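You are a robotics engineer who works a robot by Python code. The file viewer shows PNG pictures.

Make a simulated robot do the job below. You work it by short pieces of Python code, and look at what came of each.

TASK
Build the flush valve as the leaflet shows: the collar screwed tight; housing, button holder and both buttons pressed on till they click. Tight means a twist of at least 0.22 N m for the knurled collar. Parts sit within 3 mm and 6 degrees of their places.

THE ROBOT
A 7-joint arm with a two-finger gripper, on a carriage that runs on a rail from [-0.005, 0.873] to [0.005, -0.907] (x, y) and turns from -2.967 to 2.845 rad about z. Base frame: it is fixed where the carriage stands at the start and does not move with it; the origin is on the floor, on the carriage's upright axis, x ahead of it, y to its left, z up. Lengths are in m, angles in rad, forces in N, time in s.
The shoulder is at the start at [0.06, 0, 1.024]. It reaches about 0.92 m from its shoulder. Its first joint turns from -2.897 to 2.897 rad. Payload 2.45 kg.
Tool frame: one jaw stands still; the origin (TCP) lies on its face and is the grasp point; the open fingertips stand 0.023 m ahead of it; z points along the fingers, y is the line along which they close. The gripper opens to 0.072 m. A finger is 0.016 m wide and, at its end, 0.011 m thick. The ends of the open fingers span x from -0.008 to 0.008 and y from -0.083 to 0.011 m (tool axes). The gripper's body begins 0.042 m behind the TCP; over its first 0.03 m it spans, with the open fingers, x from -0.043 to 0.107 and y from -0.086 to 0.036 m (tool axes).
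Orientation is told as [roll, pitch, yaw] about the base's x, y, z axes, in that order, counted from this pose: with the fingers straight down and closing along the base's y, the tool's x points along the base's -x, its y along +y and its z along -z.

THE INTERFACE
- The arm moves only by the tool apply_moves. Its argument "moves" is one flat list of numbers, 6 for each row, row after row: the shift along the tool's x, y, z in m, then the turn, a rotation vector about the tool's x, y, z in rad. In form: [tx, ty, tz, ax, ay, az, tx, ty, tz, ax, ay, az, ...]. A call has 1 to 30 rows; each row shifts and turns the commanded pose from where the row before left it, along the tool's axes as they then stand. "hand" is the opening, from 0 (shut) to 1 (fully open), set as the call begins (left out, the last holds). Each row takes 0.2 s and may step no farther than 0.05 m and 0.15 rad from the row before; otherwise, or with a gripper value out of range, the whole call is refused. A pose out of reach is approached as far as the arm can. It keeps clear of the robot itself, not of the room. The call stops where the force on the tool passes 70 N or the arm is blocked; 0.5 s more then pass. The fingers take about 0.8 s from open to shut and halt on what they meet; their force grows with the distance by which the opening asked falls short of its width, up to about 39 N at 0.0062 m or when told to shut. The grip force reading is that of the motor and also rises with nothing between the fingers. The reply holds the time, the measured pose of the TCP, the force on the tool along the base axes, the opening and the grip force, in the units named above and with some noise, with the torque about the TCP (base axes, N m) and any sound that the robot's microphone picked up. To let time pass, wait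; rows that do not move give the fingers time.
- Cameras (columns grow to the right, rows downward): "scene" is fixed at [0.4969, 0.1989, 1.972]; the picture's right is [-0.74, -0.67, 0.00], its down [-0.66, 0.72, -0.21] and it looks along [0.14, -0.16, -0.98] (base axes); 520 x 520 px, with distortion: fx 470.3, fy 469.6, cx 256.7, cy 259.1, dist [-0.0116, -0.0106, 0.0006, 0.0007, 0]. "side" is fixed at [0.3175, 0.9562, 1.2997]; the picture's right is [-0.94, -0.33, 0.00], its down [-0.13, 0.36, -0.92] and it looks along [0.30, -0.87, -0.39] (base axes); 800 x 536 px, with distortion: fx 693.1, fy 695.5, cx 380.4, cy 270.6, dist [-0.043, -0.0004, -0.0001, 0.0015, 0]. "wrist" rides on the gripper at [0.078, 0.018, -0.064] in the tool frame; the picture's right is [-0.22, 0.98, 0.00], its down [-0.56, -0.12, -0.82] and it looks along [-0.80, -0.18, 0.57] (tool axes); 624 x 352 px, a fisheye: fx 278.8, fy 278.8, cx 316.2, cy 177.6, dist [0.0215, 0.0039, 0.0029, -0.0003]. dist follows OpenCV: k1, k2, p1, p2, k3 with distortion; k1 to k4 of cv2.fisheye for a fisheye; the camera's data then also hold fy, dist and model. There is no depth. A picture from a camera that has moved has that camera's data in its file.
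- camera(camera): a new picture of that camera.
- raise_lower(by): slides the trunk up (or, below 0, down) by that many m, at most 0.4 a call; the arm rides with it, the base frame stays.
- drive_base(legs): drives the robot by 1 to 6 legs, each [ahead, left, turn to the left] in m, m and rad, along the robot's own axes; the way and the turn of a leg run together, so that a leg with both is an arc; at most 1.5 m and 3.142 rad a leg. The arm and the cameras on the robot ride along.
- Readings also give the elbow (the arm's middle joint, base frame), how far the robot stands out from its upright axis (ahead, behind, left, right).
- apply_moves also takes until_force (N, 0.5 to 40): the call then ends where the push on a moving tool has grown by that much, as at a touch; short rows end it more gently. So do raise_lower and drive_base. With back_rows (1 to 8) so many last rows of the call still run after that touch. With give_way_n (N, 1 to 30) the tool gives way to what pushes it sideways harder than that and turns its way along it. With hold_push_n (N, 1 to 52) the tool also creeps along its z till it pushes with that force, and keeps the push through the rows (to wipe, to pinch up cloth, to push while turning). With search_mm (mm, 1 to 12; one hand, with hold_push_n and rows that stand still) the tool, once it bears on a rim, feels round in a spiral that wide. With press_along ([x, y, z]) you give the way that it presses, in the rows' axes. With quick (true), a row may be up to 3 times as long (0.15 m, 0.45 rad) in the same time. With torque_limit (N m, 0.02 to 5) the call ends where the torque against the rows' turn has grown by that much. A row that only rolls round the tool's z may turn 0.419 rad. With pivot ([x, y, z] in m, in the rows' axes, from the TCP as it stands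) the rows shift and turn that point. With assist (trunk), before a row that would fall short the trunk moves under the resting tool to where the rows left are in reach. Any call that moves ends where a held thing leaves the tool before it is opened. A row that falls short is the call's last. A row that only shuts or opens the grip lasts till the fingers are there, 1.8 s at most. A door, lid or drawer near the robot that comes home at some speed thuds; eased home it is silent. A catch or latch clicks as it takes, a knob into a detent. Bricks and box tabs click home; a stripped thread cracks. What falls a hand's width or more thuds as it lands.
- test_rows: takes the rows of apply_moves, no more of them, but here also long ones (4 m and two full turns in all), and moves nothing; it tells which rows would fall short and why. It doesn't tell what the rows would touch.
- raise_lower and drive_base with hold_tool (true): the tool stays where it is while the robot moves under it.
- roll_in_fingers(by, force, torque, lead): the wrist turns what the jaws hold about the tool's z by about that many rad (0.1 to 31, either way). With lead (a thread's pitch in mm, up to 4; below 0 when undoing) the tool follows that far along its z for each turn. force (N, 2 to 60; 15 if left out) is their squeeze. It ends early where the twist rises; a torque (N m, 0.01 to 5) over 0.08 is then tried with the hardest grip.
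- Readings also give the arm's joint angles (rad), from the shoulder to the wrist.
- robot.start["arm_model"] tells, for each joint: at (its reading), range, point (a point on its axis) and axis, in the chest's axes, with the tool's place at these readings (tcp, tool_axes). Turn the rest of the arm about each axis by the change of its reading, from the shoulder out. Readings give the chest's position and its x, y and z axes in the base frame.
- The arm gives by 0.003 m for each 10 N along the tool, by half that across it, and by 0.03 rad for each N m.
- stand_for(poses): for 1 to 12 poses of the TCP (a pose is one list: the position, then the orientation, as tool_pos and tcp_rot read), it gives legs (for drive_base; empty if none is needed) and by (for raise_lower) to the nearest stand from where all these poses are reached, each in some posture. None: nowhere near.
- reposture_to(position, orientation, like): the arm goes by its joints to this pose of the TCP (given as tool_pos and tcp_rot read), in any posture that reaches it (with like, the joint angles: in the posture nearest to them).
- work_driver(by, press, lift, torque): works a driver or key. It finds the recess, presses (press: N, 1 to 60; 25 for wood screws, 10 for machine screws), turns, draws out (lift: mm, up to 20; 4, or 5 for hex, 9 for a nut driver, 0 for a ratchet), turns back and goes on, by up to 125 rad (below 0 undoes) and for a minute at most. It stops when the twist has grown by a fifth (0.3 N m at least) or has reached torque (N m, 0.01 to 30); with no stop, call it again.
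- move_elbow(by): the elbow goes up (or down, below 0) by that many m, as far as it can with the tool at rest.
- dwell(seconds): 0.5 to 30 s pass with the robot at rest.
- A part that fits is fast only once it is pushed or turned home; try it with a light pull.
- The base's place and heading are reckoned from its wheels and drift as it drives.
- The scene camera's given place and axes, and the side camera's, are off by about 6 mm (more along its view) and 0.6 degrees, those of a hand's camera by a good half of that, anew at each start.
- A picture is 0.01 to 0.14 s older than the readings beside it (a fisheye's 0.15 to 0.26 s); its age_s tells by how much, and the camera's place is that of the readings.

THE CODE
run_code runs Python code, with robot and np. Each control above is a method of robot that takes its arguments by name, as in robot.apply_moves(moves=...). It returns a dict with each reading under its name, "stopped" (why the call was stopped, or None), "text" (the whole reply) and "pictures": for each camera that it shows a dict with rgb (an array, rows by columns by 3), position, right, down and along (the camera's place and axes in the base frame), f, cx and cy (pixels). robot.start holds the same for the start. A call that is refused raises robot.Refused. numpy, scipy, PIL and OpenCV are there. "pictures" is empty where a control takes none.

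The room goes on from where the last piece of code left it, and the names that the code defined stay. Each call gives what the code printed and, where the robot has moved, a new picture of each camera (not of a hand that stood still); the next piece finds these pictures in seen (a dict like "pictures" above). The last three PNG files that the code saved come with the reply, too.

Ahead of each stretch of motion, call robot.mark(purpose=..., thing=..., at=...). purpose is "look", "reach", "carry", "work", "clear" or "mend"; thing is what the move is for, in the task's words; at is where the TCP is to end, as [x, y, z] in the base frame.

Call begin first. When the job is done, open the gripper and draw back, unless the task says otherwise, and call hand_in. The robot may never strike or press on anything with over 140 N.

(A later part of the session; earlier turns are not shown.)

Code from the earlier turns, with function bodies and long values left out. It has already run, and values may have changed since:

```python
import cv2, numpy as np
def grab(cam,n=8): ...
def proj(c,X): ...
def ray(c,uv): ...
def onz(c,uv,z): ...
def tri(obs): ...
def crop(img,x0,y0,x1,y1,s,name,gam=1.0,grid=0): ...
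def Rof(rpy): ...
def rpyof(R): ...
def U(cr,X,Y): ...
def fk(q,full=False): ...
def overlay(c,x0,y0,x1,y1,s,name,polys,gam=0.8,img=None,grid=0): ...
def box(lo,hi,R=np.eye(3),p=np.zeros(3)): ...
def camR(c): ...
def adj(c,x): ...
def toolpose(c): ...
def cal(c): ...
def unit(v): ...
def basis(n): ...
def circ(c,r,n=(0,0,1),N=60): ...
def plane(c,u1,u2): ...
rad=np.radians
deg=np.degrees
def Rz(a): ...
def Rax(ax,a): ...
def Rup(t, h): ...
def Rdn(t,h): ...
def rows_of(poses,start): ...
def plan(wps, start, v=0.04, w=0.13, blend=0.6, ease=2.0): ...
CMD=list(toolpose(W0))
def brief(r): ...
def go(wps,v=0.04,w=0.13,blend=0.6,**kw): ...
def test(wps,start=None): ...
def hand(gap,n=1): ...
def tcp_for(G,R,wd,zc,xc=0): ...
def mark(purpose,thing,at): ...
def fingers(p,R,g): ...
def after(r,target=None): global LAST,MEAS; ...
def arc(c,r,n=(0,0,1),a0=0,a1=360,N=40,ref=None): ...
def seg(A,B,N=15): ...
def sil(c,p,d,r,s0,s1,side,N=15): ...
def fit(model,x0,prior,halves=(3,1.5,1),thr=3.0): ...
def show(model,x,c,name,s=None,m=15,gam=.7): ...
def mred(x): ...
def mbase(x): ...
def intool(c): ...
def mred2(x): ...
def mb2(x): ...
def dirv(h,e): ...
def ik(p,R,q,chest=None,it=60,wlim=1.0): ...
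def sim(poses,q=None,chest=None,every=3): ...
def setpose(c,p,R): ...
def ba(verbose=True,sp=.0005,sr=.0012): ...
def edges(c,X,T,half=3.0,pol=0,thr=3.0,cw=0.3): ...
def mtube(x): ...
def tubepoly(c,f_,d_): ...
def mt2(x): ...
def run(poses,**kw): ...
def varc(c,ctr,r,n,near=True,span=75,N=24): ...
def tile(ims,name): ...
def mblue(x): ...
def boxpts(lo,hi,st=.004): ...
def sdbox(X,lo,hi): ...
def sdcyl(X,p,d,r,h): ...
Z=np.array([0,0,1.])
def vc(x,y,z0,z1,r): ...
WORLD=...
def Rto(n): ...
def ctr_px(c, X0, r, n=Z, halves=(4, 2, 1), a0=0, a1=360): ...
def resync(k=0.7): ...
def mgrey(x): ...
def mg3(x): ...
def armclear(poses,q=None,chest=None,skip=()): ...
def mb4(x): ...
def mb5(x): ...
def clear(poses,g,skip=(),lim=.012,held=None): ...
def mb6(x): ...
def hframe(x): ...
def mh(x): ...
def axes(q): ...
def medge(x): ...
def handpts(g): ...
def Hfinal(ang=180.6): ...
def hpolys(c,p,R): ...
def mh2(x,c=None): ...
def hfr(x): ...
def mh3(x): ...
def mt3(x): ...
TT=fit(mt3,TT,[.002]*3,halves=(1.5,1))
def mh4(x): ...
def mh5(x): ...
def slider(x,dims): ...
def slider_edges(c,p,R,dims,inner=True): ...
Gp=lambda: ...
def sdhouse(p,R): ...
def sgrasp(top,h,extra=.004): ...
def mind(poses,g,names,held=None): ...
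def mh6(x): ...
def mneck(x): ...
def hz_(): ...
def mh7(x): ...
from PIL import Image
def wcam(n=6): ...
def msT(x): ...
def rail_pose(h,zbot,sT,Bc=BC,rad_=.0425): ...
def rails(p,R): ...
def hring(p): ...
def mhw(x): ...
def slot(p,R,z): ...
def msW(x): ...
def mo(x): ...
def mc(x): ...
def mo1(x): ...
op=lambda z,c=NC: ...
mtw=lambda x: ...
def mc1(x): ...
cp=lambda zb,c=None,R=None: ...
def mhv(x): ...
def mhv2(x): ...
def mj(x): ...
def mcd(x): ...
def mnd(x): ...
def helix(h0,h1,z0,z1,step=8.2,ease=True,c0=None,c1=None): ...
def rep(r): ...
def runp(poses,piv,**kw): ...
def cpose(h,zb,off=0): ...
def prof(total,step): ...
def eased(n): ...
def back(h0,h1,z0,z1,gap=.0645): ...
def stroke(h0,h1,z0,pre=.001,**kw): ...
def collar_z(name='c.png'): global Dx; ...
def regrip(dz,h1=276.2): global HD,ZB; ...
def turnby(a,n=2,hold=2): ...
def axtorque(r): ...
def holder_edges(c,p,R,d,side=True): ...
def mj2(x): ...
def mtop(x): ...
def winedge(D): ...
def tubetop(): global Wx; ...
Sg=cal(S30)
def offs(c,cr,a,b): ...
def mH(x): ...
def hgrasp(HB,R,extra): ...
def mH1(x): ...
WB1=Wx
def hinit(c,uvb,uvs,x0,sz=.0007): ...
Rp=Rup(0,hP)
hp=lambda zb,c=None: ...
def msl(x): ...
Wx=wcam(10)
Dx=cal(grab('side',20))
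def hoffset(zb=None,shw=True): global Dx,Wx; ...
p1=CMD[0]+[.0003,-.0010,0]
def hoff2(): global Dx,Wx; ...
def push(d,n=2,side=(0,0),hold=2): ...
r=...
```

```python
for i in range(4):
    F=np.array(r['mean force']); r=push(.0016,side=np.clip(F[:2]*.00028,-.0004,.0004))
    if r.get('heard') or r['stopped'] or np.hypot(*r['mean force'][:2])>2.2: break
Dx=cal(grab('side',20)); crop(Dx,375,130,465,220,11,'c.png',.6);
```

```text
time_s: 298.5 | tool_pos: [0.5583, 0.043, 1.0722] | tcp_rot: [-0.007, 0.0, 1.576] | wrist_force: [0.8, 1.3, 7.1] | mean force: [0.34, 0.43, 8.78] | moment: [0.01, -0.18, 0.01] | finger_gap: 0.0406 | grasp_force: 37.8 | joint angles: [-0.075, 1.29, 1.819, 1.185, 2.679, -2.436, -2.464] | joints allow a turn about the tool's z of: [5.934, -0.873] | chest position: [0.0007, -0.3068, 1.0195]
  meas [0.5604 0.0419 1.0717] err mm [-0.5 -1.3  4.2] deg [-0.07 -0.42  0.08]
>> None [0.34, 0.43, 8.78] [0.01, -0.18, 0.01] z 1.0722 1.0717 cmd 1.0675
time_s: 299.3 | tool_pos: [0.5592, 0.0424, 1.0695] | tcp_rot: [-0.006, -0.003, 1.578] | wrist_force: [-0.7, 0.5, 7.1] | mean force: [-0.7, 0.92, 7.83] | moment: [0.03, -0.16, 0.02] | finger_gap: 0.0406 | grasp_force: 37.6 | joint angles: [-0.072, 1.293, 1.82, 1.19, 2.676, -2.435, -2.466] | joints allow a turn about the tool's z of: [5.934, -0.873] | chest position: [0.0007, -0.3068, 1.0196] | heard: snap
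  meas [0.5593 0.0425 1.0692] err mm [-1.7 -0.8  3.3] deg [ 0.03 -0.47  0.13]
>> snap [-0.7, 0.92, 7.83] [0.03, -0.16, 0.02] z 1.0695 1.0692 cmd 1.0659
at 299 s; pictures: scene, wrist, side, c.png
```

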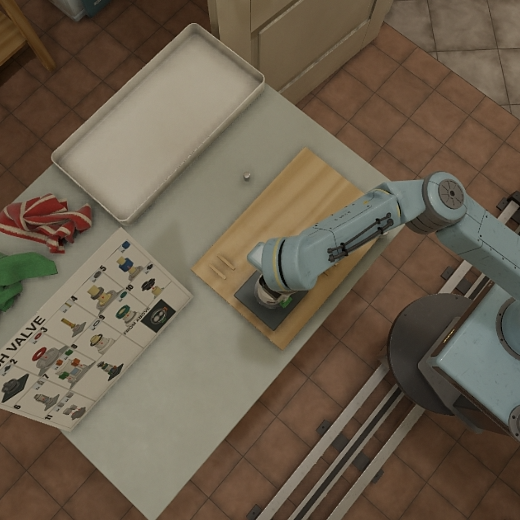

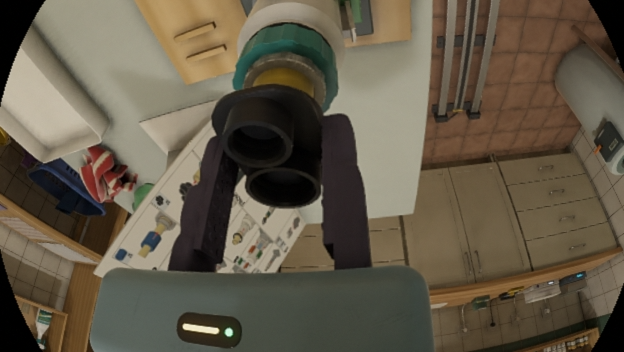

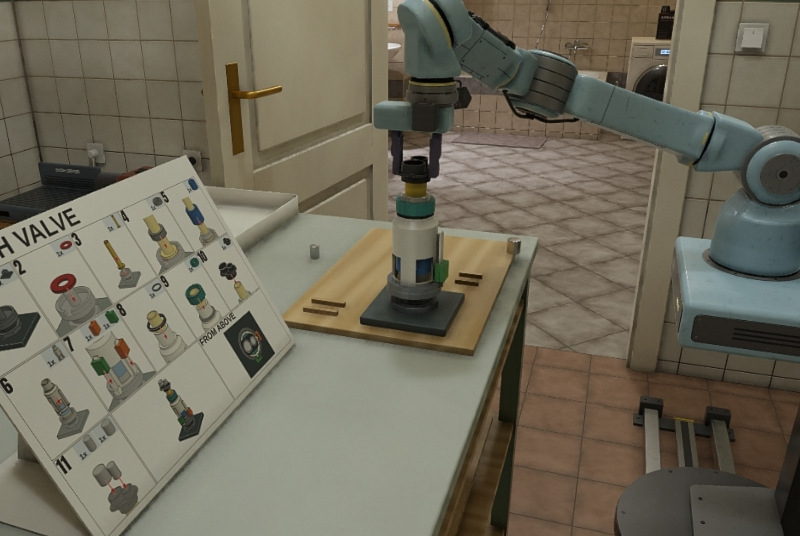

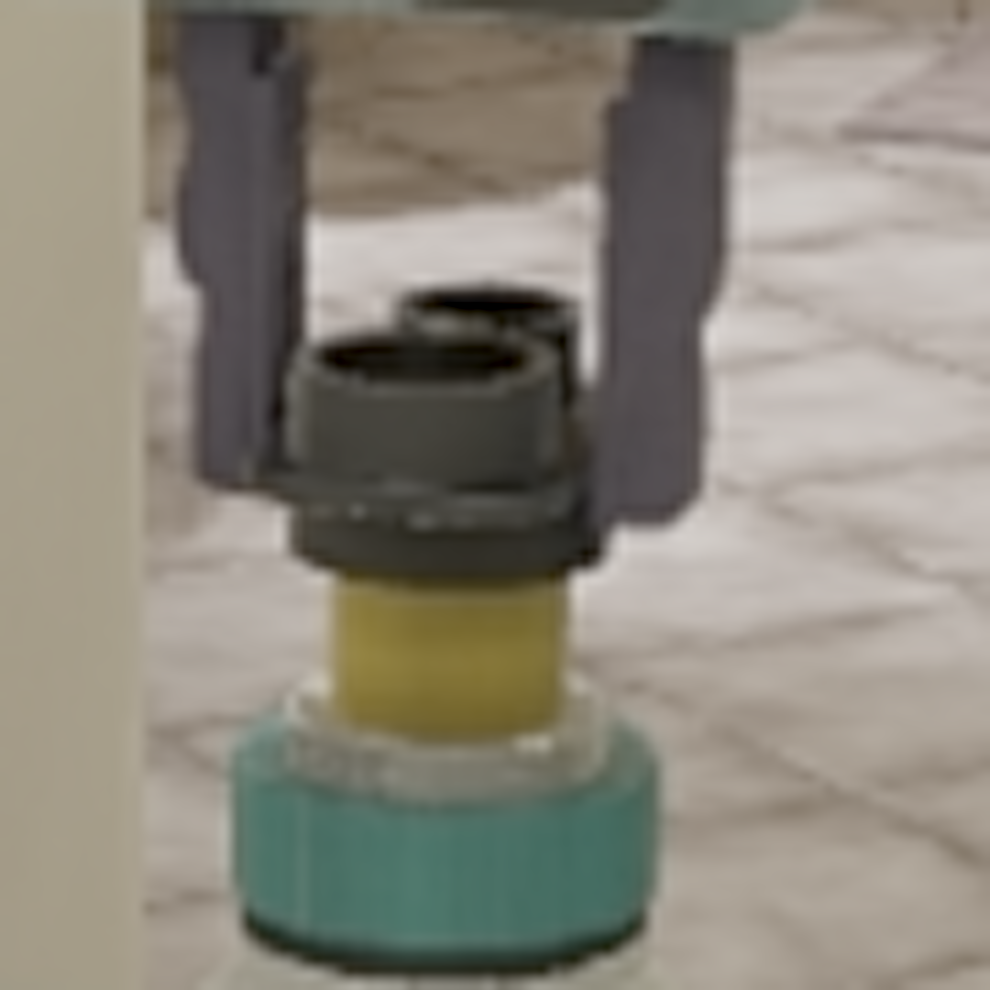

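```python
r=push(-.003,n=3,side=(-.0005,.0001))
if not r.get('heard'):
    F=np.array(r['mean force']); r=push(-min(.002,(max(F[2],0)+1.5)/3000),side=np.clip(F[:2]*.00025,-.0004,.0004))
Dx=cal(grab('side',20)); crop(Dx,375,140,465,310,6,'c.png',.6);
```

```text
time_s: 300.4 | tool_pos: [0.559, 0.0428, 1.0694] | tcp_rot: [-0.006, 0.002, 1.576] | wrist_force: [-0.1, 1.1, 3.1] | mean force: [0.52, 0.27, 2.93] | moment: [0.04, -0.1, 0.01] | finger_gap: 0.0406 | grasp_force: 38.2 | joint angles: [-0.073, 1.29, 1.817, 1.189, 2.679, -2.433, -2.464] | joints allow a turn about the tool's z of: [5.934, -0.873] | chest position: [0.0009, -0.3067, 1.0196]
  meas [0.5591 0.043  1.0691] err mm [-1.4 -0.5  0.2] deg [-0.03 -0.32  0.1 ]
>> None [0.52, 0.27, 2.93] [0.04, -0.1, 0.01] z 1.0694 1.0691 cmd 1.0689
time_s: 301.3 | tool_pos: [0.5589, 0.0437, 1.0699] | tcp_rot: [0.001, 0.001, 1.577] | wrist_force: [-0.1, -0.1, -2.7] | mean force: [-0.22, 0.0, -2.03] | moment: [0.03, 0.02, 0.01] | finger_gap: 0.0406 | grasp_force: 38.1 | joint angles: [-0.075, 1.288, 1.813, 1.182, 2.686, -2.435, -2.466] | joints allow a turn about the tool's z of: [5.934, -0.873] | chest position: [0.0011, -0.3066, 1.0195]
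  meas [0.5603 0.044  1.0691] err mm [-0.3  0.5 -1.3] deg [-0.14 -0.01  0.05]
>> None [-0.22, 0.0, -2.03] [0.03, 0.02, 0.01] z 1.0699 1.0691 cmd 1.0704
at 301 s; pictures: scene, wrist, side, c.png
```

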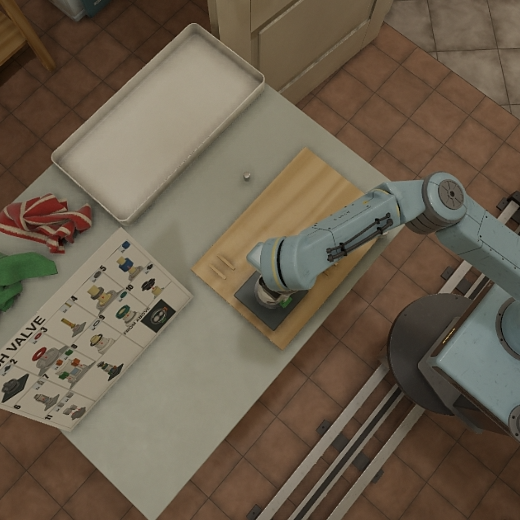

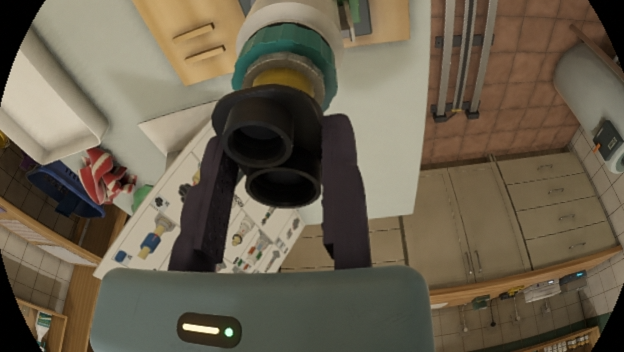

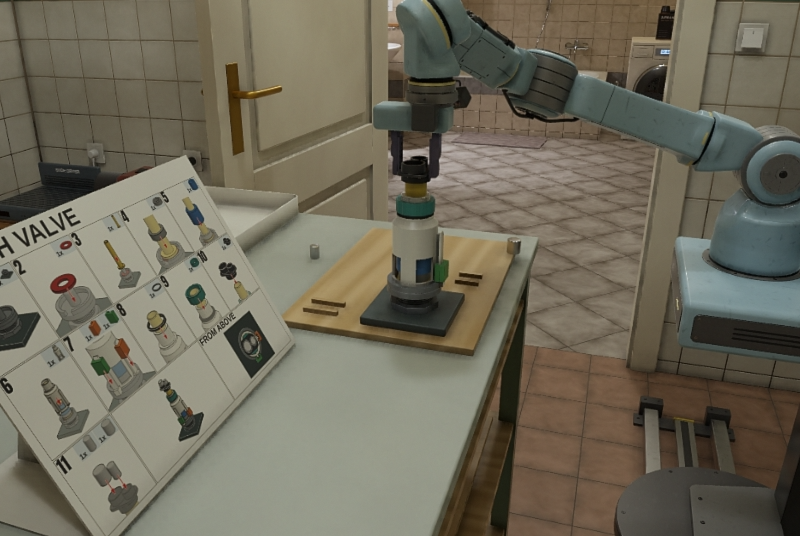

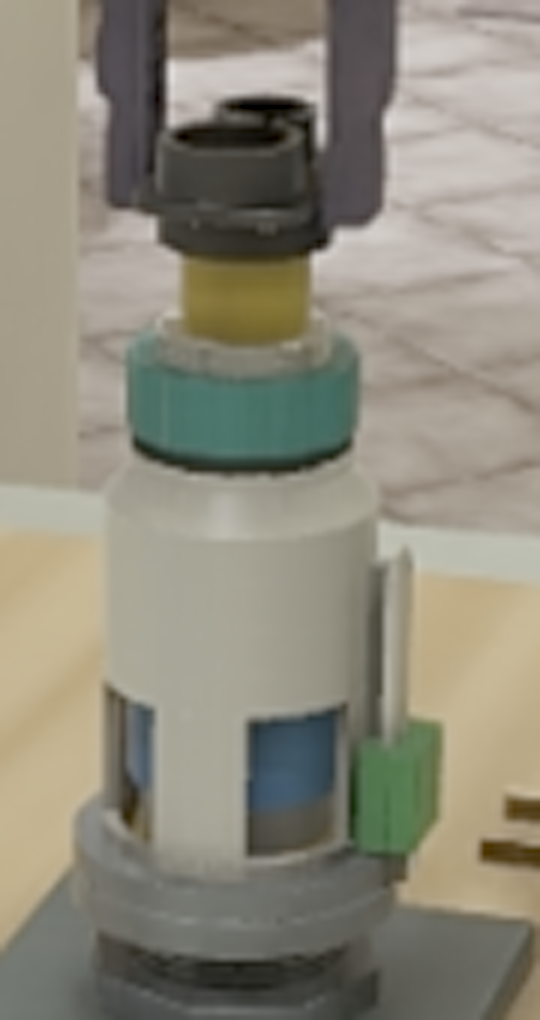

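```python
ty=Rp[:,1]; p4=CMD[0]+ty*.0004-Z*.0009
mark('clear','button holder',p4+ty*.004+Z*.035)
r=run([(p4,Rp),(p4,Rp)]); print('>>',r.get('heard'))
r=hand(.051); print('>>',r.get('heard'))
r=run([(p4+ty*.003,Rp),(p4+ty*.0045+Z*.003,Rp),(p4+ty*.0045+Z*.014,Rp),(p4+ty*.0045+Z*.028,Rp),(p4+ty*.0045+Z*.038,Rp)]); print('>>',r.get('heard'))
Dx=cal(grab('side',20)); Sx=cal(grab('scene',12))
def mb(x,zb):
    p=np.r_[x[:2],zb]; t=p+Z*x[3]; v=deg(np.arctan2(*(Sg['position']-p)[1::-1]))
    return [(Dx,sil(Dx,p,Z,x[2],.004,x[3]-.003,s_,12)) for s_ in (1,-1)]+[(Dx,arc(p,x[2]-.0005,Z,50,160,15,[1,0,0])),(Dx,arc(t,x[2]-.0005,Z,230,340,15,[1,0,0])),(Sg,arc(t,x[2],Z,v+100,v+260,20,[1,0,0])),(Sg,arc(p,x[2],Z,v-80,v+80,20,[1,0,0]))]
mb1=lambda x:mb(x,.8314); mb2=lambda x:mb(x,.8196)
xB=fit(mb1,[.476,-.2595,.012,.026],[.003,.003,.001,.002],halves=(1.5,1)); xb=fit(mb2,[.8286,-.1454,.008,.025],[.003,.003,.001,.002],halves=(1.5,1))
tile([show(mb1,xB,Dx,None,s=10),show(mb1,xB,Sg,None,s=10)],'a.png'); tile([show(mb2,xb,Dx,None,s=10),show(mb2,xb,Sg,None,s=10)],'b.png'); crop(WB1,35,28,115,112,11,'c.png',.8);
```

```text
time_s: 301.8 | tool_pos: [0.5589, 0.0438, 1.0698] | tcp_rot: [0.0, 0.001, 1.577] | wrist_force: [-0.2, 0.0, -2.1] | moment: [-0.03, 0.02, -0.01] | finger_gap: 0.0406 | grasp_force: 36.8 | joint angles: [-0.075, 1.288, 1.813, 1.183, 2.684, -2.433, -2.466] | joints allow a turn about the tool's z of: [5.934, -0.873] | chest position: [0.0011, -0.3066, 1.0196]
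  meas [0.5602 0.044  1.069 ] err mm [-0.   0.5 -0.4] deg [-0.15 -0.09  0.05]
>> None
time_s: 302.4 | tool_pos: [0.5588, 0.0438, 1.0699] | tcp_rot: [0.0, 0.0, 1.577] | wrist_force: [0.5, -0.2, -0.5] | mean force: [-0.19, 0.3, -0.2] | moment: [0.0, -0.01, -0.01] | finger_gap: 0.0508 | grasp_force: 0.0 | joint angles: [-0.075, 1.288, 1.813, 1.183, 2.684, -2.433, -2.466] | joints allow a turn about the tool's z of: [5.934, -0.873] | chest position: [0.001, -0.3066, 1.0196]
  meas [0.56   0.0441 1.0691] err mm [-0.1  0.6 -0.3] deg [-0.14 -0.08  0.05]
>> None
time_s: 303.9 | tool_pos: [0.5536, 0.0426, 1.1085] | tcp_rot: [0.0, 0.001, 1.577] | wrist_force: [-0.3, -0.6, 0.2] | moment: [0.01, 0.0, 0.01] | finger_gap: 0.0508 | grasp_force: 0.0 | joint angles: [-0.091, 1.203, 1.778, 1.119, 2.779, -2.457, -2.478] | joints allow a turn about the tool's z of: [5.76, -0.698] | chest position: [0.0012, -0.3066, 1.0196]
  meas [0.5544 0.0431 1.1084] err mm [-1.3 -0.4  0.9] deg [-0.08 -0.01  0.11]
>> None
fit [ 0.476  -0.2606  0.012   0.0264] sd [0.0002 0.0003 0.0001 0.0003] med px 0.17 n [12, 12, 15, 15, 20, 17]
fit [ 0.8289 -0.1463  0.0086  0.0249] sd [0.0002 0.0002 0.0001 0.0004] med px 0.1 n [12, 12, 15, 8, 15, 20]
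None (491, 221, 10)
None (361, 209, 10)
None (294, 228, 10)
None (228, 155, 10)
at 304 s; pictures: scene, wrist, side, a.png, b.png, c.png
```

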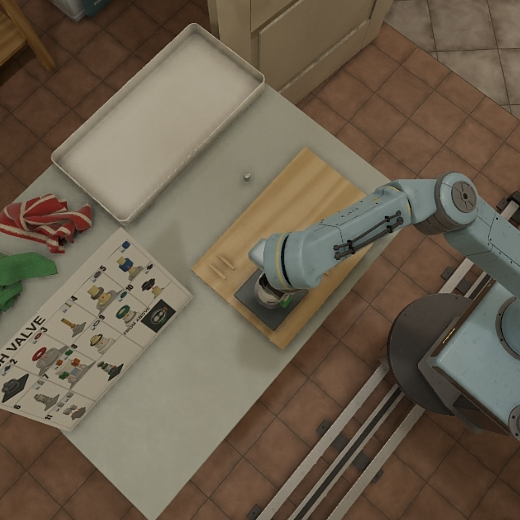

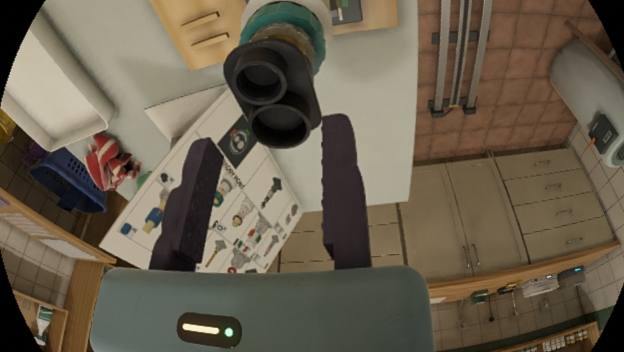

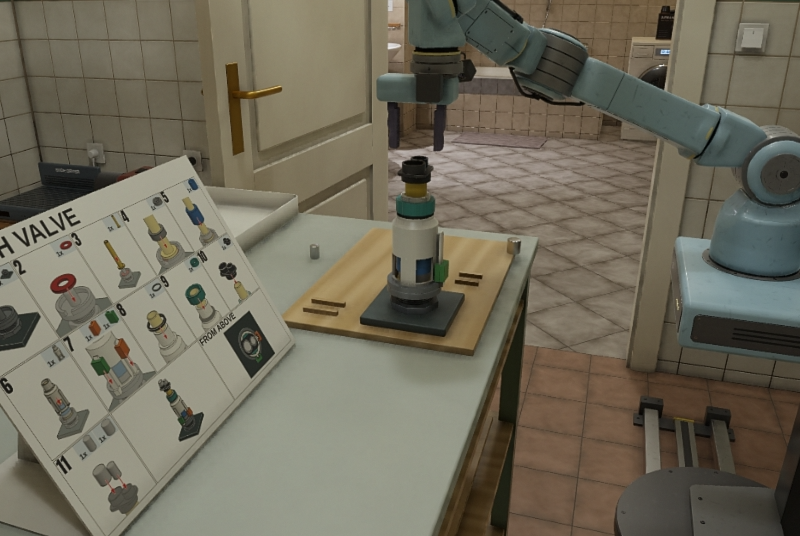

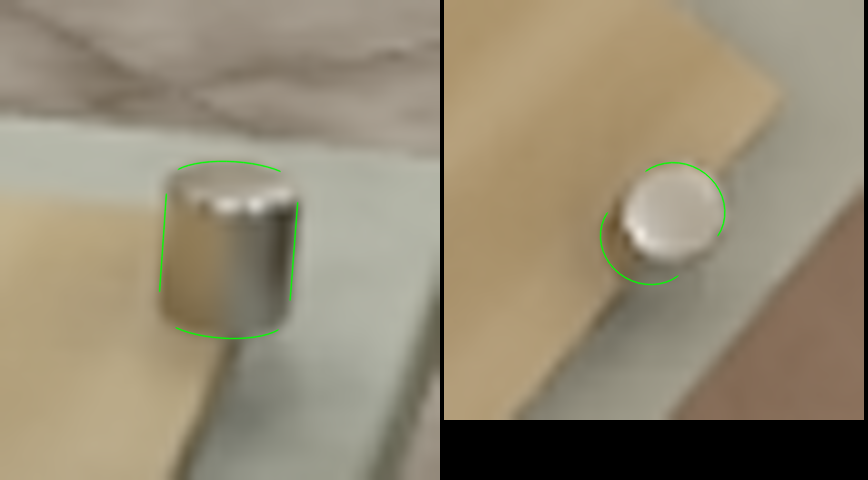

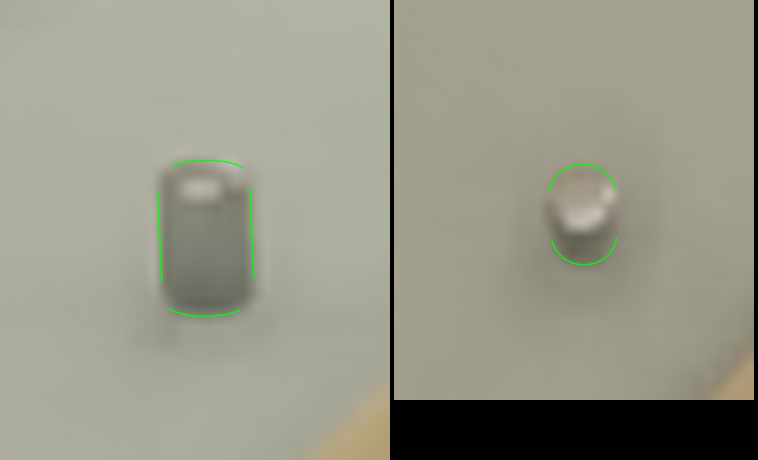

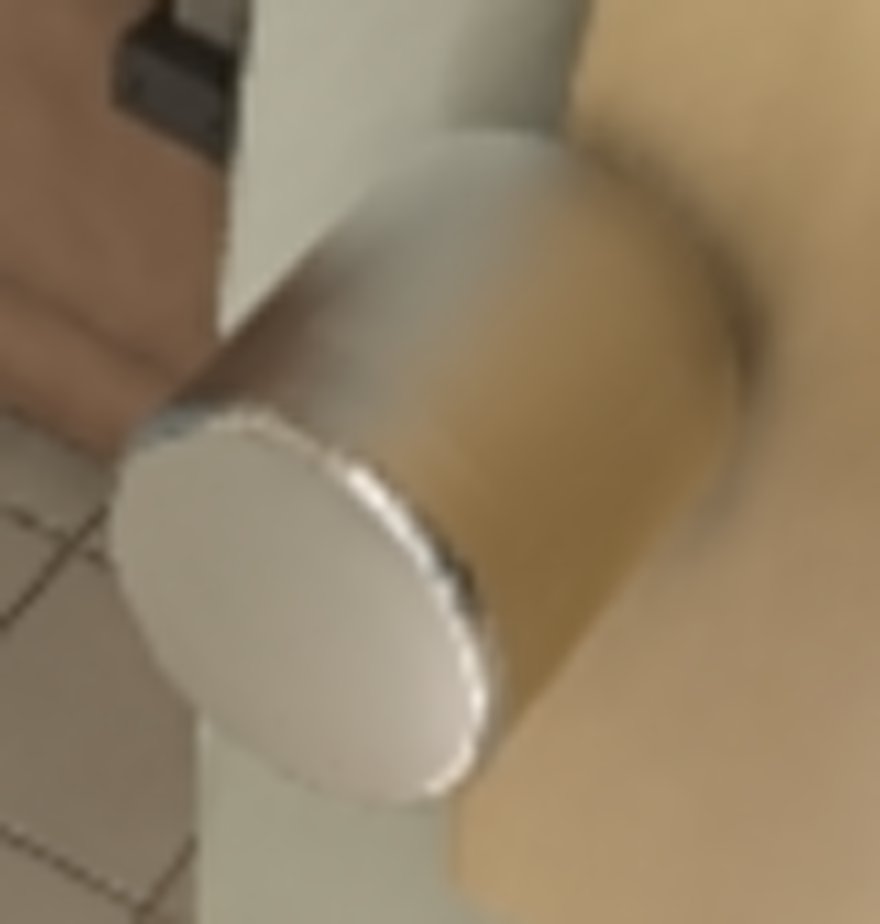

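```python
Wx=wcam(8); x=fit(mH1,hinit(Wx,np.array([279,126.]),np.array([261,83.]),np.r_[.581,.0435,1.039,rad(90.3)]),[.002,.002,.001,.03],halves=(2.5,1.5,1),thr=1.5); print('holder yaw',deg(x[3])); show(mH1,x,Wx,'a.png',gam=.5)
WORLD['holder']=lambda X:sdbox(X,[.56,.011,1.039],[.60,.074,1.0675])
TB=35
def bT(r_,extra=0,t=TB):   # button's top centre in the tool frame
    t=rad(t); u=np.array([np.sin(t),0,-np.cos(t)]); f=np.array([np.cos(t),0,np.sin(t)])
    return np.array([-.008,-r_-extra,.023])+u*.0105+f*.002
print(bT(.012))
BT=np.array([.4762,-.2600,.8574]); hB=150; Rb=Rup(TB,hB); pb=BT-Rb@bT(.012,.0015); hov=BT-Rb@bT(.012,.005)+Z*.025
wps=[(np.array([.545,-.04,1.105]),Rup(0,245)),(np.array([.52,-.19,1.02]),Rax(Rz(hB)[:,1],-15)@Rup(0,200)),(hov+Z*.035,Rax(Rz(hB)[:,1],-33)@Rup(0,157)),(hov,Rb,.02)]
poses=plan(wps,CMD,.04,.14,.6)+[(hov,Rb)]
clear(poses,.037,lim=.03); q=armclear(poses); sim(poses,every=4); test(poses+[(pb,Rb)]); clear([(pb,Rb)],.037,lim=.03)
```

```text
fit [0.5819 0.043  1.04   1.578 ] sd [0.0001 0.0001 0.0001 0.0022] med px 0.2 n [30, 30, 33, 28]
holder yaw 90.41081317414056
a.png (216, 45, 8)
[-0.00033914 -0.012       0.01554606]
{'fix-holder': (17.5, 0), 'mov-holder': (16.1, 1), 'fix-bigb': (15.6, 18), 'mov-bigb': (16.7, 18)} 20
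arm {} [ 0.76  1.54  1.6   1.78  2.86 -1.96 -0.93]
0 [-0.07  1.19  1.77  1.13  2.78 -2.43 -2.46] err 0.0 dq 0.03 elbow [0.43 0.06 0.16]
4 [ 0.23  1.12  1.71  1.44  2.81 -2.19 -2.12] err 0.0 dq 0.08 elbow [ 0.42 -0.05  0.18]
8 [ 0.52  1.17  1.67  1.67  2.84 -1.98 -1.82] err 0.0 dq 0.07 elbow [ 0.4  -0.15  0.16]
11 [ 0.64  1.3   1.69  1.75  2.86 -1.99 -1.47] err 1.8 dq 0.19 elbow [ 0.39 -0.2   0.11]
12 [ 0.67  1.34  1.68  1.77  2.86 -1.98 -1.37] err 5.2 dq 0.1 elbow [ 0.39 -0.22  0.1 ]
13 [ 0.7   1.38  1.67  1.79  2.86 -1.96 -1.26] err 7.9 dq 0.11 elbow [ 0.39 -0.23  0.08]
14 [ 0.73  1.42  1.66  1.8   2.86 -1.95 -1.16] err 9.6 dq 0.1 elbow [ 0.38 -0.24  0.06]
15 [ 0.76  1.47  1.65  1.81  2.86 -1.95 -1.06] err 9.6 dq 0.1 elbow [ 0.38 -0.25  0.04]
16 [ 0.76  1.51  1.63  1.8   2.86 -1.95 -0.99] err 5.9 dq 0.07 elbow [ 0.38 -0.25  0.03]
17 [ 0.76  1.53  1.61  1.79  2.86 -1.96 -0.94] err 1.5 dq 0.04 elbow [ 0.38 -0.25  0.02]
19 [ 0.76  1.54  1.6   1.78  2.86 -1.96 -0.93] err 0.0 dq 0.0 elbow [ 0.38 -0.25  0.01]
would fall short: row 13, 14, 15 (row 13: joint 5 at its end (1 is at the shoulder); short by 0.018 m and 0.14 rad; another posture of the arm reaches the last pose; with assist the robot looks for a place from which the rows are in reach)
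{'fix-table': (27.3, 0), 'fix-board': (15.7, 0), 'fix-bigb': (1.1, 0), 'mov-table': (27.3, 0), 'mov-board': (16.2, 0), 'mov-bigb': (10.9, 0)} 1
at 304 s; pictures: scene, wrist, side, a.png
```

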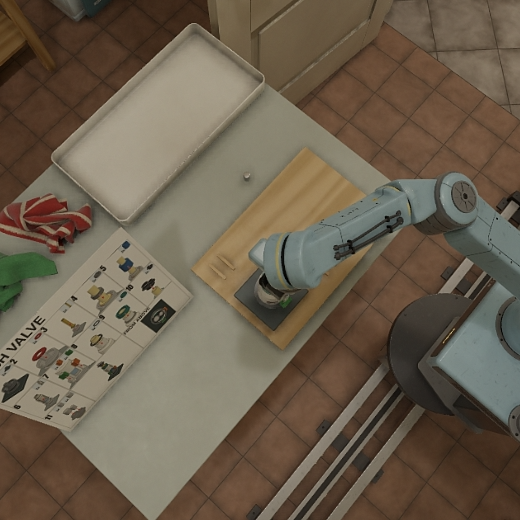

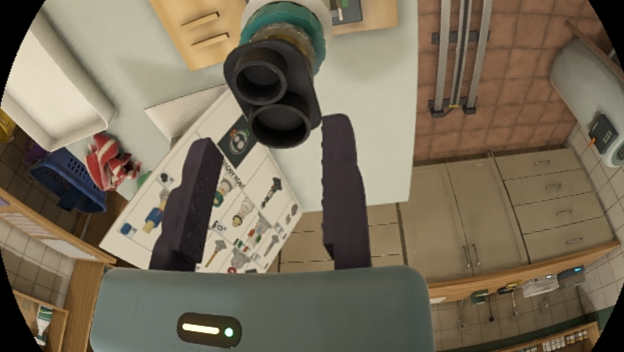

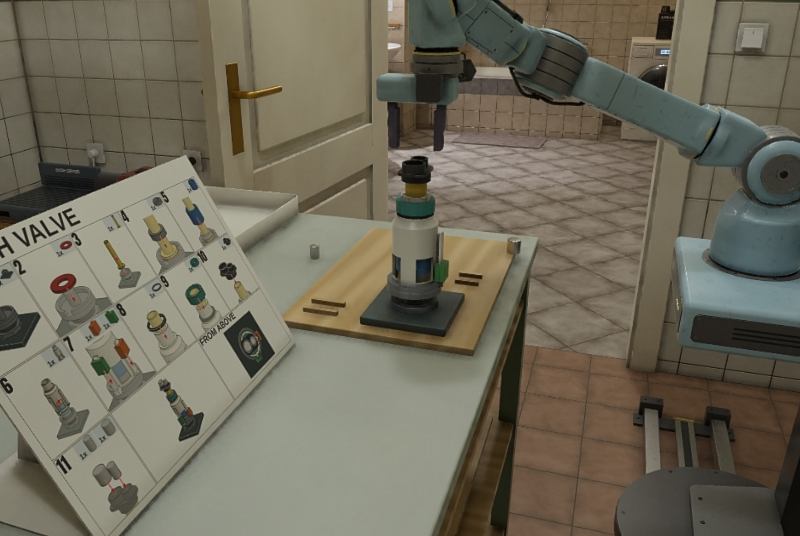

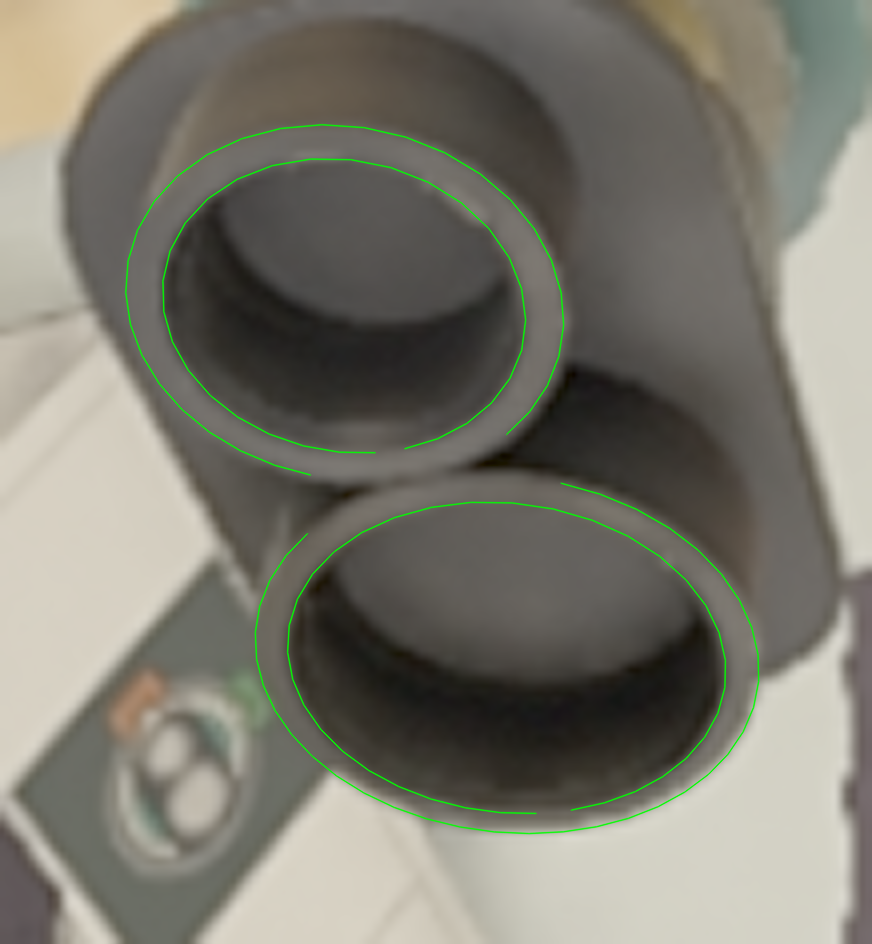

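```python
hB=100; Rb=Rup(TB,hB); pb=BT-Rb@bT(.012,.0015); hov=BT-Rb@bT(.012,.005)+Z*.025
RM_=lambda t,h:Rax(Rz(hB)[:,1],-t)@Rup(0,h)
wps=[(np.array([.545,-.04,1.105]),RM_(2,235)),(np.array([.51,-.18,1.01]),RM_(15,172)),(hov+Z*.035,RM_(32,110)),(hov,Rb,.02)]
poses=plan(wps,CMD,.04,.145,.6)+[(hov,Rb)]
clear(poses,.037,lim=.03); q=armclear(poses); sim(poses,every=6); tx=robot.test_rows(moves=rows_of(poses+[(pb,Rb)],CMD))['text']; print(tx)
def mbw(x,r_=.012):
    t=x[:3]; a=unit([x[3],x[4],1]) if len(x)>3 else Z; v=deg(np.arctan2(*(Wx['position']-t)[1::-1]))
    return [(Wx,arc(t-a*.0005,r_,a,v+95,v+265,30,[1,0,0])),(Wx,arc(t,r_-.0008,a,v-80,v+80,30,[1,0,0]))]
if tx.startswith('every'):
    mark('reach','big button',pb)
    r=run(poses,hand=.037/.072); print('>>',r.get('heard'))
    Wx=wcam(8); x=fit(mbw,BT,[.003,.003,.001],halves=(7,4,2,1)); show(mbw,x,Wx,'a.png',m=45)
```

```text
{'fix-holder': (17.4, 1), 'mov-holder': (16.1, 1), 'fix-bigb': (15.7, 23), 'mov-bigb': (16.6, 23)} 25
arm {} [ 1.    1.44  1.53  2.03  2.46 -1.22 -0.53]
0 [-0.07  1.2   1.77  1.13  2.78 -2.43 -2.46] err 0.0 dq 0.02 elbow [0.43 0.06 0.16]
6 [ 0.3   1.13  1.72  1.51  2.75 -2.06 -1.88] err 0.0 dq 0.1 elbow [ 0.42 -0.07  0.18]
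12 [ 0.67  1.22  1.73  1.88  2.58 -1.66 -1.31] err 0.0 dq 0.09 elbow [ 0.38 -0.21  0.14]
18 [ 0.9   1.33  1.64  1.99  2.55 -1.4  -0.82] err 0.0 dq 0.08 elbow [ 0.33 -0.29  0.1 ]
24 [ 1.    1.44  1.53  2.03  2.46 -1.22 -0.53] err 0.0 dq 0.0 elbow [ 0.31 -0.32  0.05]
every row is in reach
time_s: 309.1 | tool_pos: [0.4942, -0.2661, 0.8968] | tcp_rot: [0.005, 0.61, -1.386] | wrist_force: [0.7, 0.0, 0.6] | moment: [-0.03, 0.0, 0.01] | finger_gap: 0.037 | grasp_force: 0.1 | joint angles: [0.983, 1.302, 1.412, 2.033, 2.55, -1.061, -0.709] | joints allow a turn about the tool's z of: [4.014, -3.142] | chest position: [0.0013, -0.3065, 1.0189]
  meas [ 0.4941 -0.2657  0.896 ] err mm [-0.4 -0.1  0.7] deg [ 0.1  -0.25  0.28]
>> None
fit [ 0.4757 -0.2574  0.8622] sd [0.0001 0.0001 0.0004] med px 0.19 n [29, 29]
a.png (225, 62, 7)
at 309 s; pictures: scene, wrist, side, a.png
```

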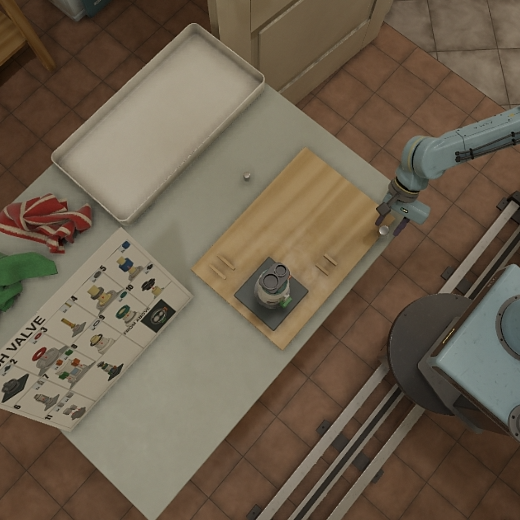

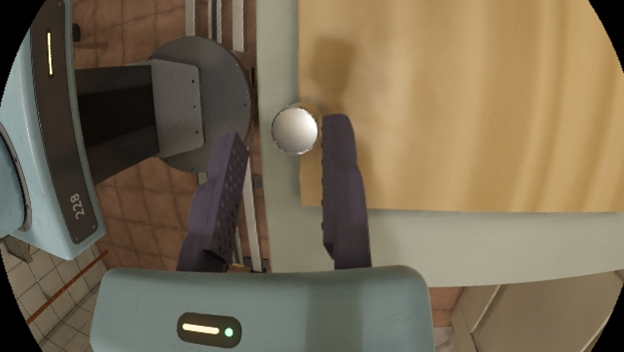

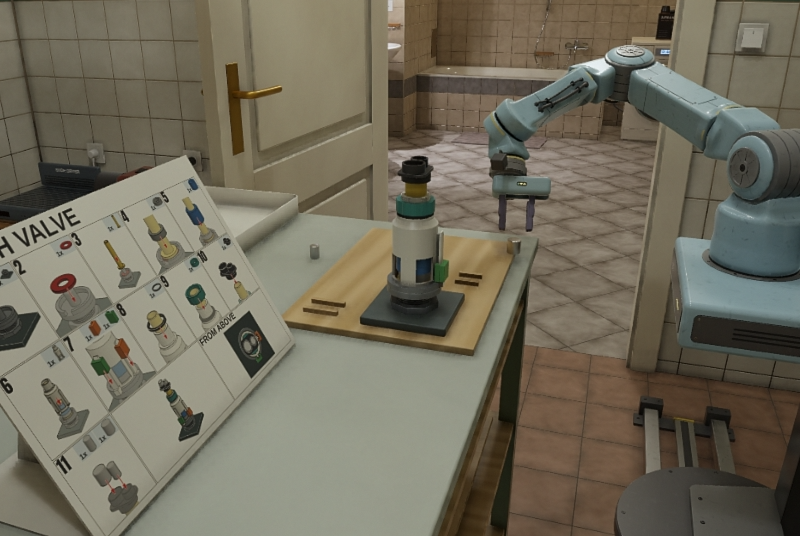

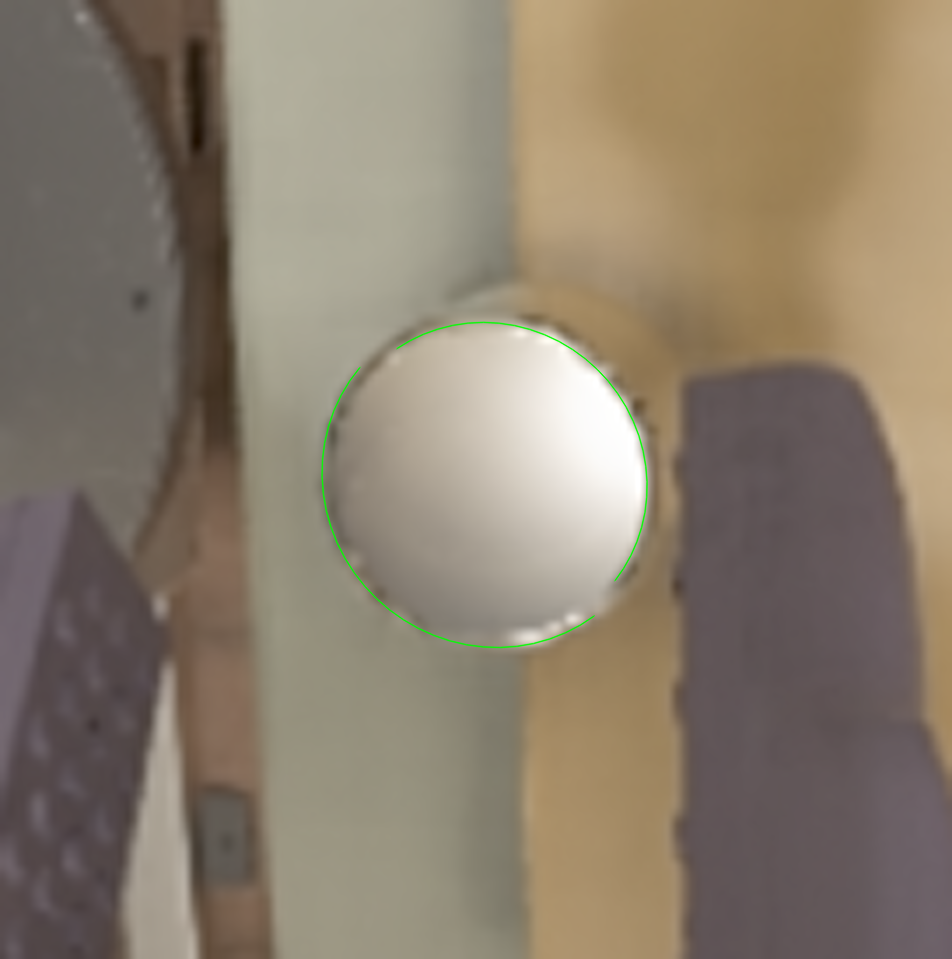

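```python
Wx=wcam(8)
x=fit(lambda x:mbw(x,.012),[.4745,-.2585,.8574],[.002,.002,.0001],halves=(5,3,1.5))
a=show(lambda x:mbw(x,.012),x,Wx,None,m=60,s=4)
x2=fit(lambda x:mbw(x[:3],x[3]),[x[0],x[1],.8574,.012],[.002,.002,.0001,.001],halves=(4,2,1.5))
b=show(lambda x:mbw(x[:3],x[3]),x2,Wx,None,m=60,s=4)
tile([a,b],'a.png')
Image.fromarray(Wx['rgb']).save('w.png')
Dx=cal(grab('side',10)); Sx=cal(grab('scene',10))
ims=[]
for c in (Dx,Sx):
    u=proj(c,x2[:3][None])[0].astype(int)
    ims.append(overlay(c,u[0]-22,u[1]-20,u[0]+22,u[1]+28,12,None,[circ(x2[:3],x2[3]),circ(x2[:3]-Z*.026,x2[3])]))
tile(ims,'b.png')
```

```text
fit [ 0.4757 -0.2575  0.862 ] sd [0.0001 0.0001 0.0003] med px 0.2 n [29, 29]
None (210, 47, 4)
fit [ 0.4747 -0.2584  0.8574  0.0124] sd [0.     0.     0.0001 0.    ] med px 0.21 n [29, 30]
None (210, 47, 4)
at 309 s; pictures: a.png, w.png, b.png
```

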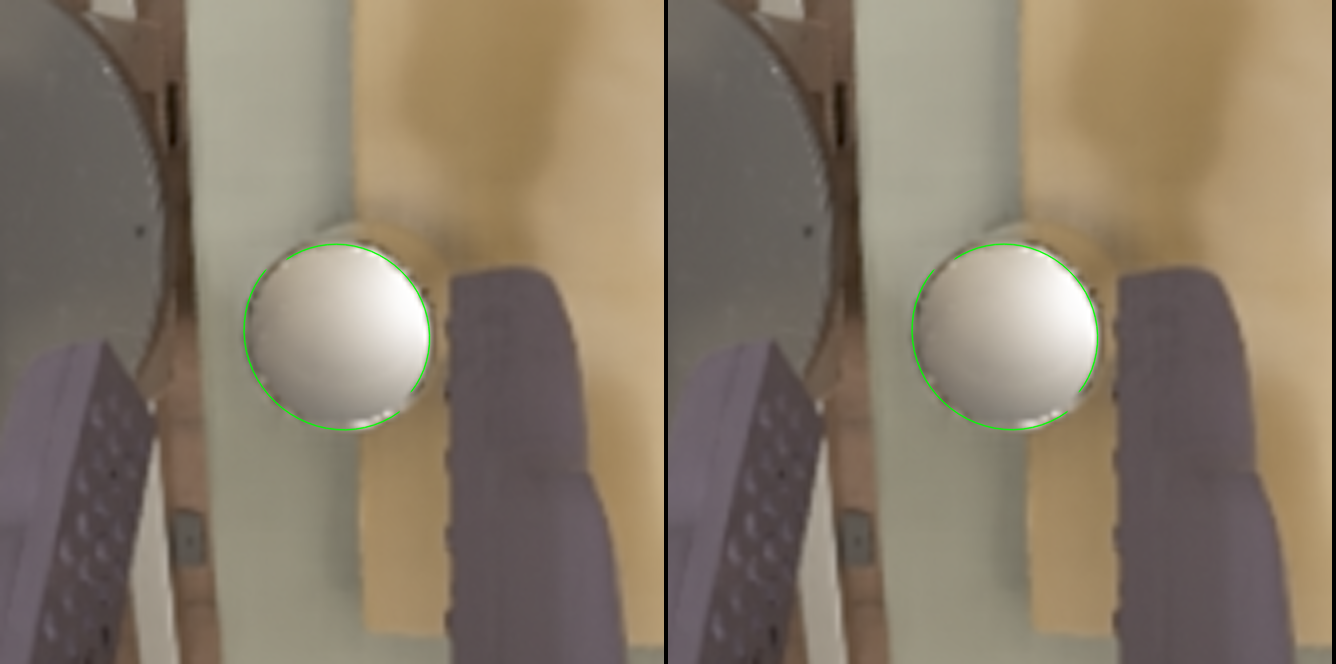

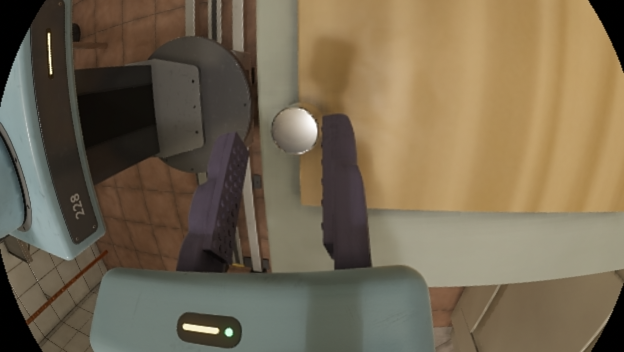

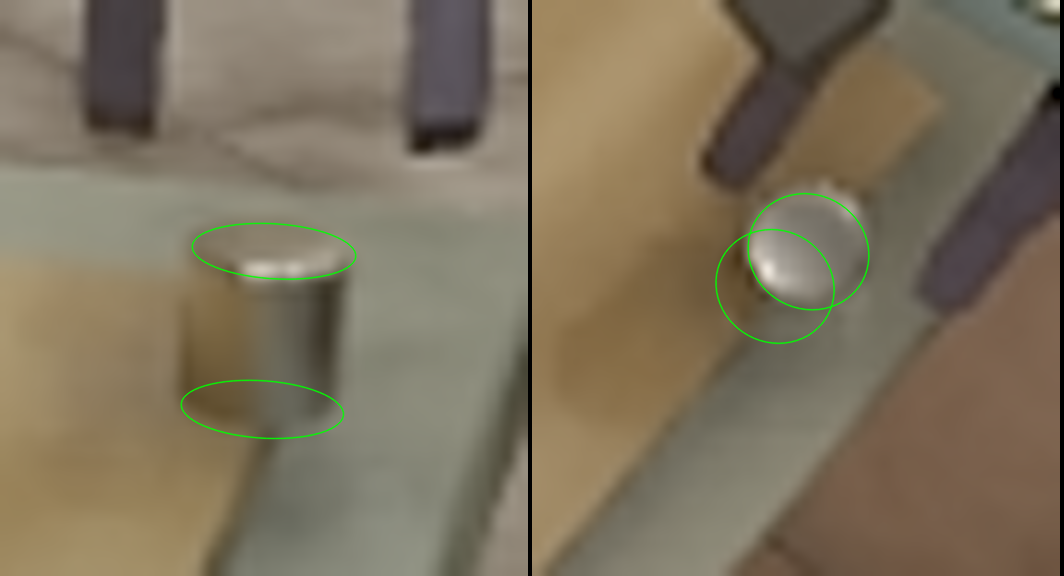

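```python
BT=np.array([.4748,-.2585,.8574])
g1=BT-Rb@bT(.0123,.0032)+Z*.006; g2=BT-Rb@bT(.0123,.0016)
mark('reach','big button',g2)
P=plan([(g1,Rb,.008),(g2,Rb,.004)],CMD,blend=.5)
r=run(P+[P[-1]])
print(r['text'][:400])
Wx=wcam(8)
x2=fit(lambda x:mbw(x[:3],x[3]),[*BT,.0123],[.002,.002,.0001,.001],halves=(6,3,1.5))
b=show(lambda x:mbw(x[:3],x[3]),x2,Wx,'a.png',m=60,s=5)
Dx=cal(grab('side',10)); u=proj(Dx,BT[None])[0].astype(int)
overlay(Dx,u[0]-25,u[1]-22,u[0]+25,u[1]+26,16,'b.png',[]);
```

```text
time_s: 310.8 | tool_pos: [0.4914, -0.2655, 0.8704] | tcp_rot: [0.008, 0.609, -1.386] | wrist_force: [-1.1, -0.7, -0.1] | moment: [-0.04, 0.0, 0.02] | finger_gap: 0.037 | grasp_force: 0.0 | joint angles: [0.974, 1.335, 1.367, 2.044, 2.484, -1.019, -0.714] | joints allow a turn about the tool's z of: [4.189, -2.967] | chest position: [0.0013, -0.3065, 1.0189]
  meas [ 0.4905 -0.263   0.8705] err mm [0.5 1.6 0.2] deg [ 0.08 -0.32  0.31]
time_s: 310.8
tool_pos: [0.4914, -0.2655, 0.8704]
tcp_rot: [0.008, 0.609, -1.386]
wrist_force: [-1.1, -0.7, -0.1]
moment: [-0.04, 0.0, 0.02]
finger_gap: 0.037
grasp_force: 0.0
joint angles: [0.974, 1.335, 1.367, 2.044, 2.484, -1.019, -0.714]
elbow: [0.315, -0.6132, 1.1095]
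joints allow a turn about the tool's z of: [4.189, -2.967]
trunk travel left (down, up): [-0.503, 0.087]
robot x, y, heading: 
fit [ 0.4727 -0.259   0.8574  0.0124] sd [0.     0.     0.0001 0.    ] med px 0.31 n [26, 30]
a.png (199, 58, 5)
at 311 s; pictures: scene, wrist, side, a.png, b.png
```

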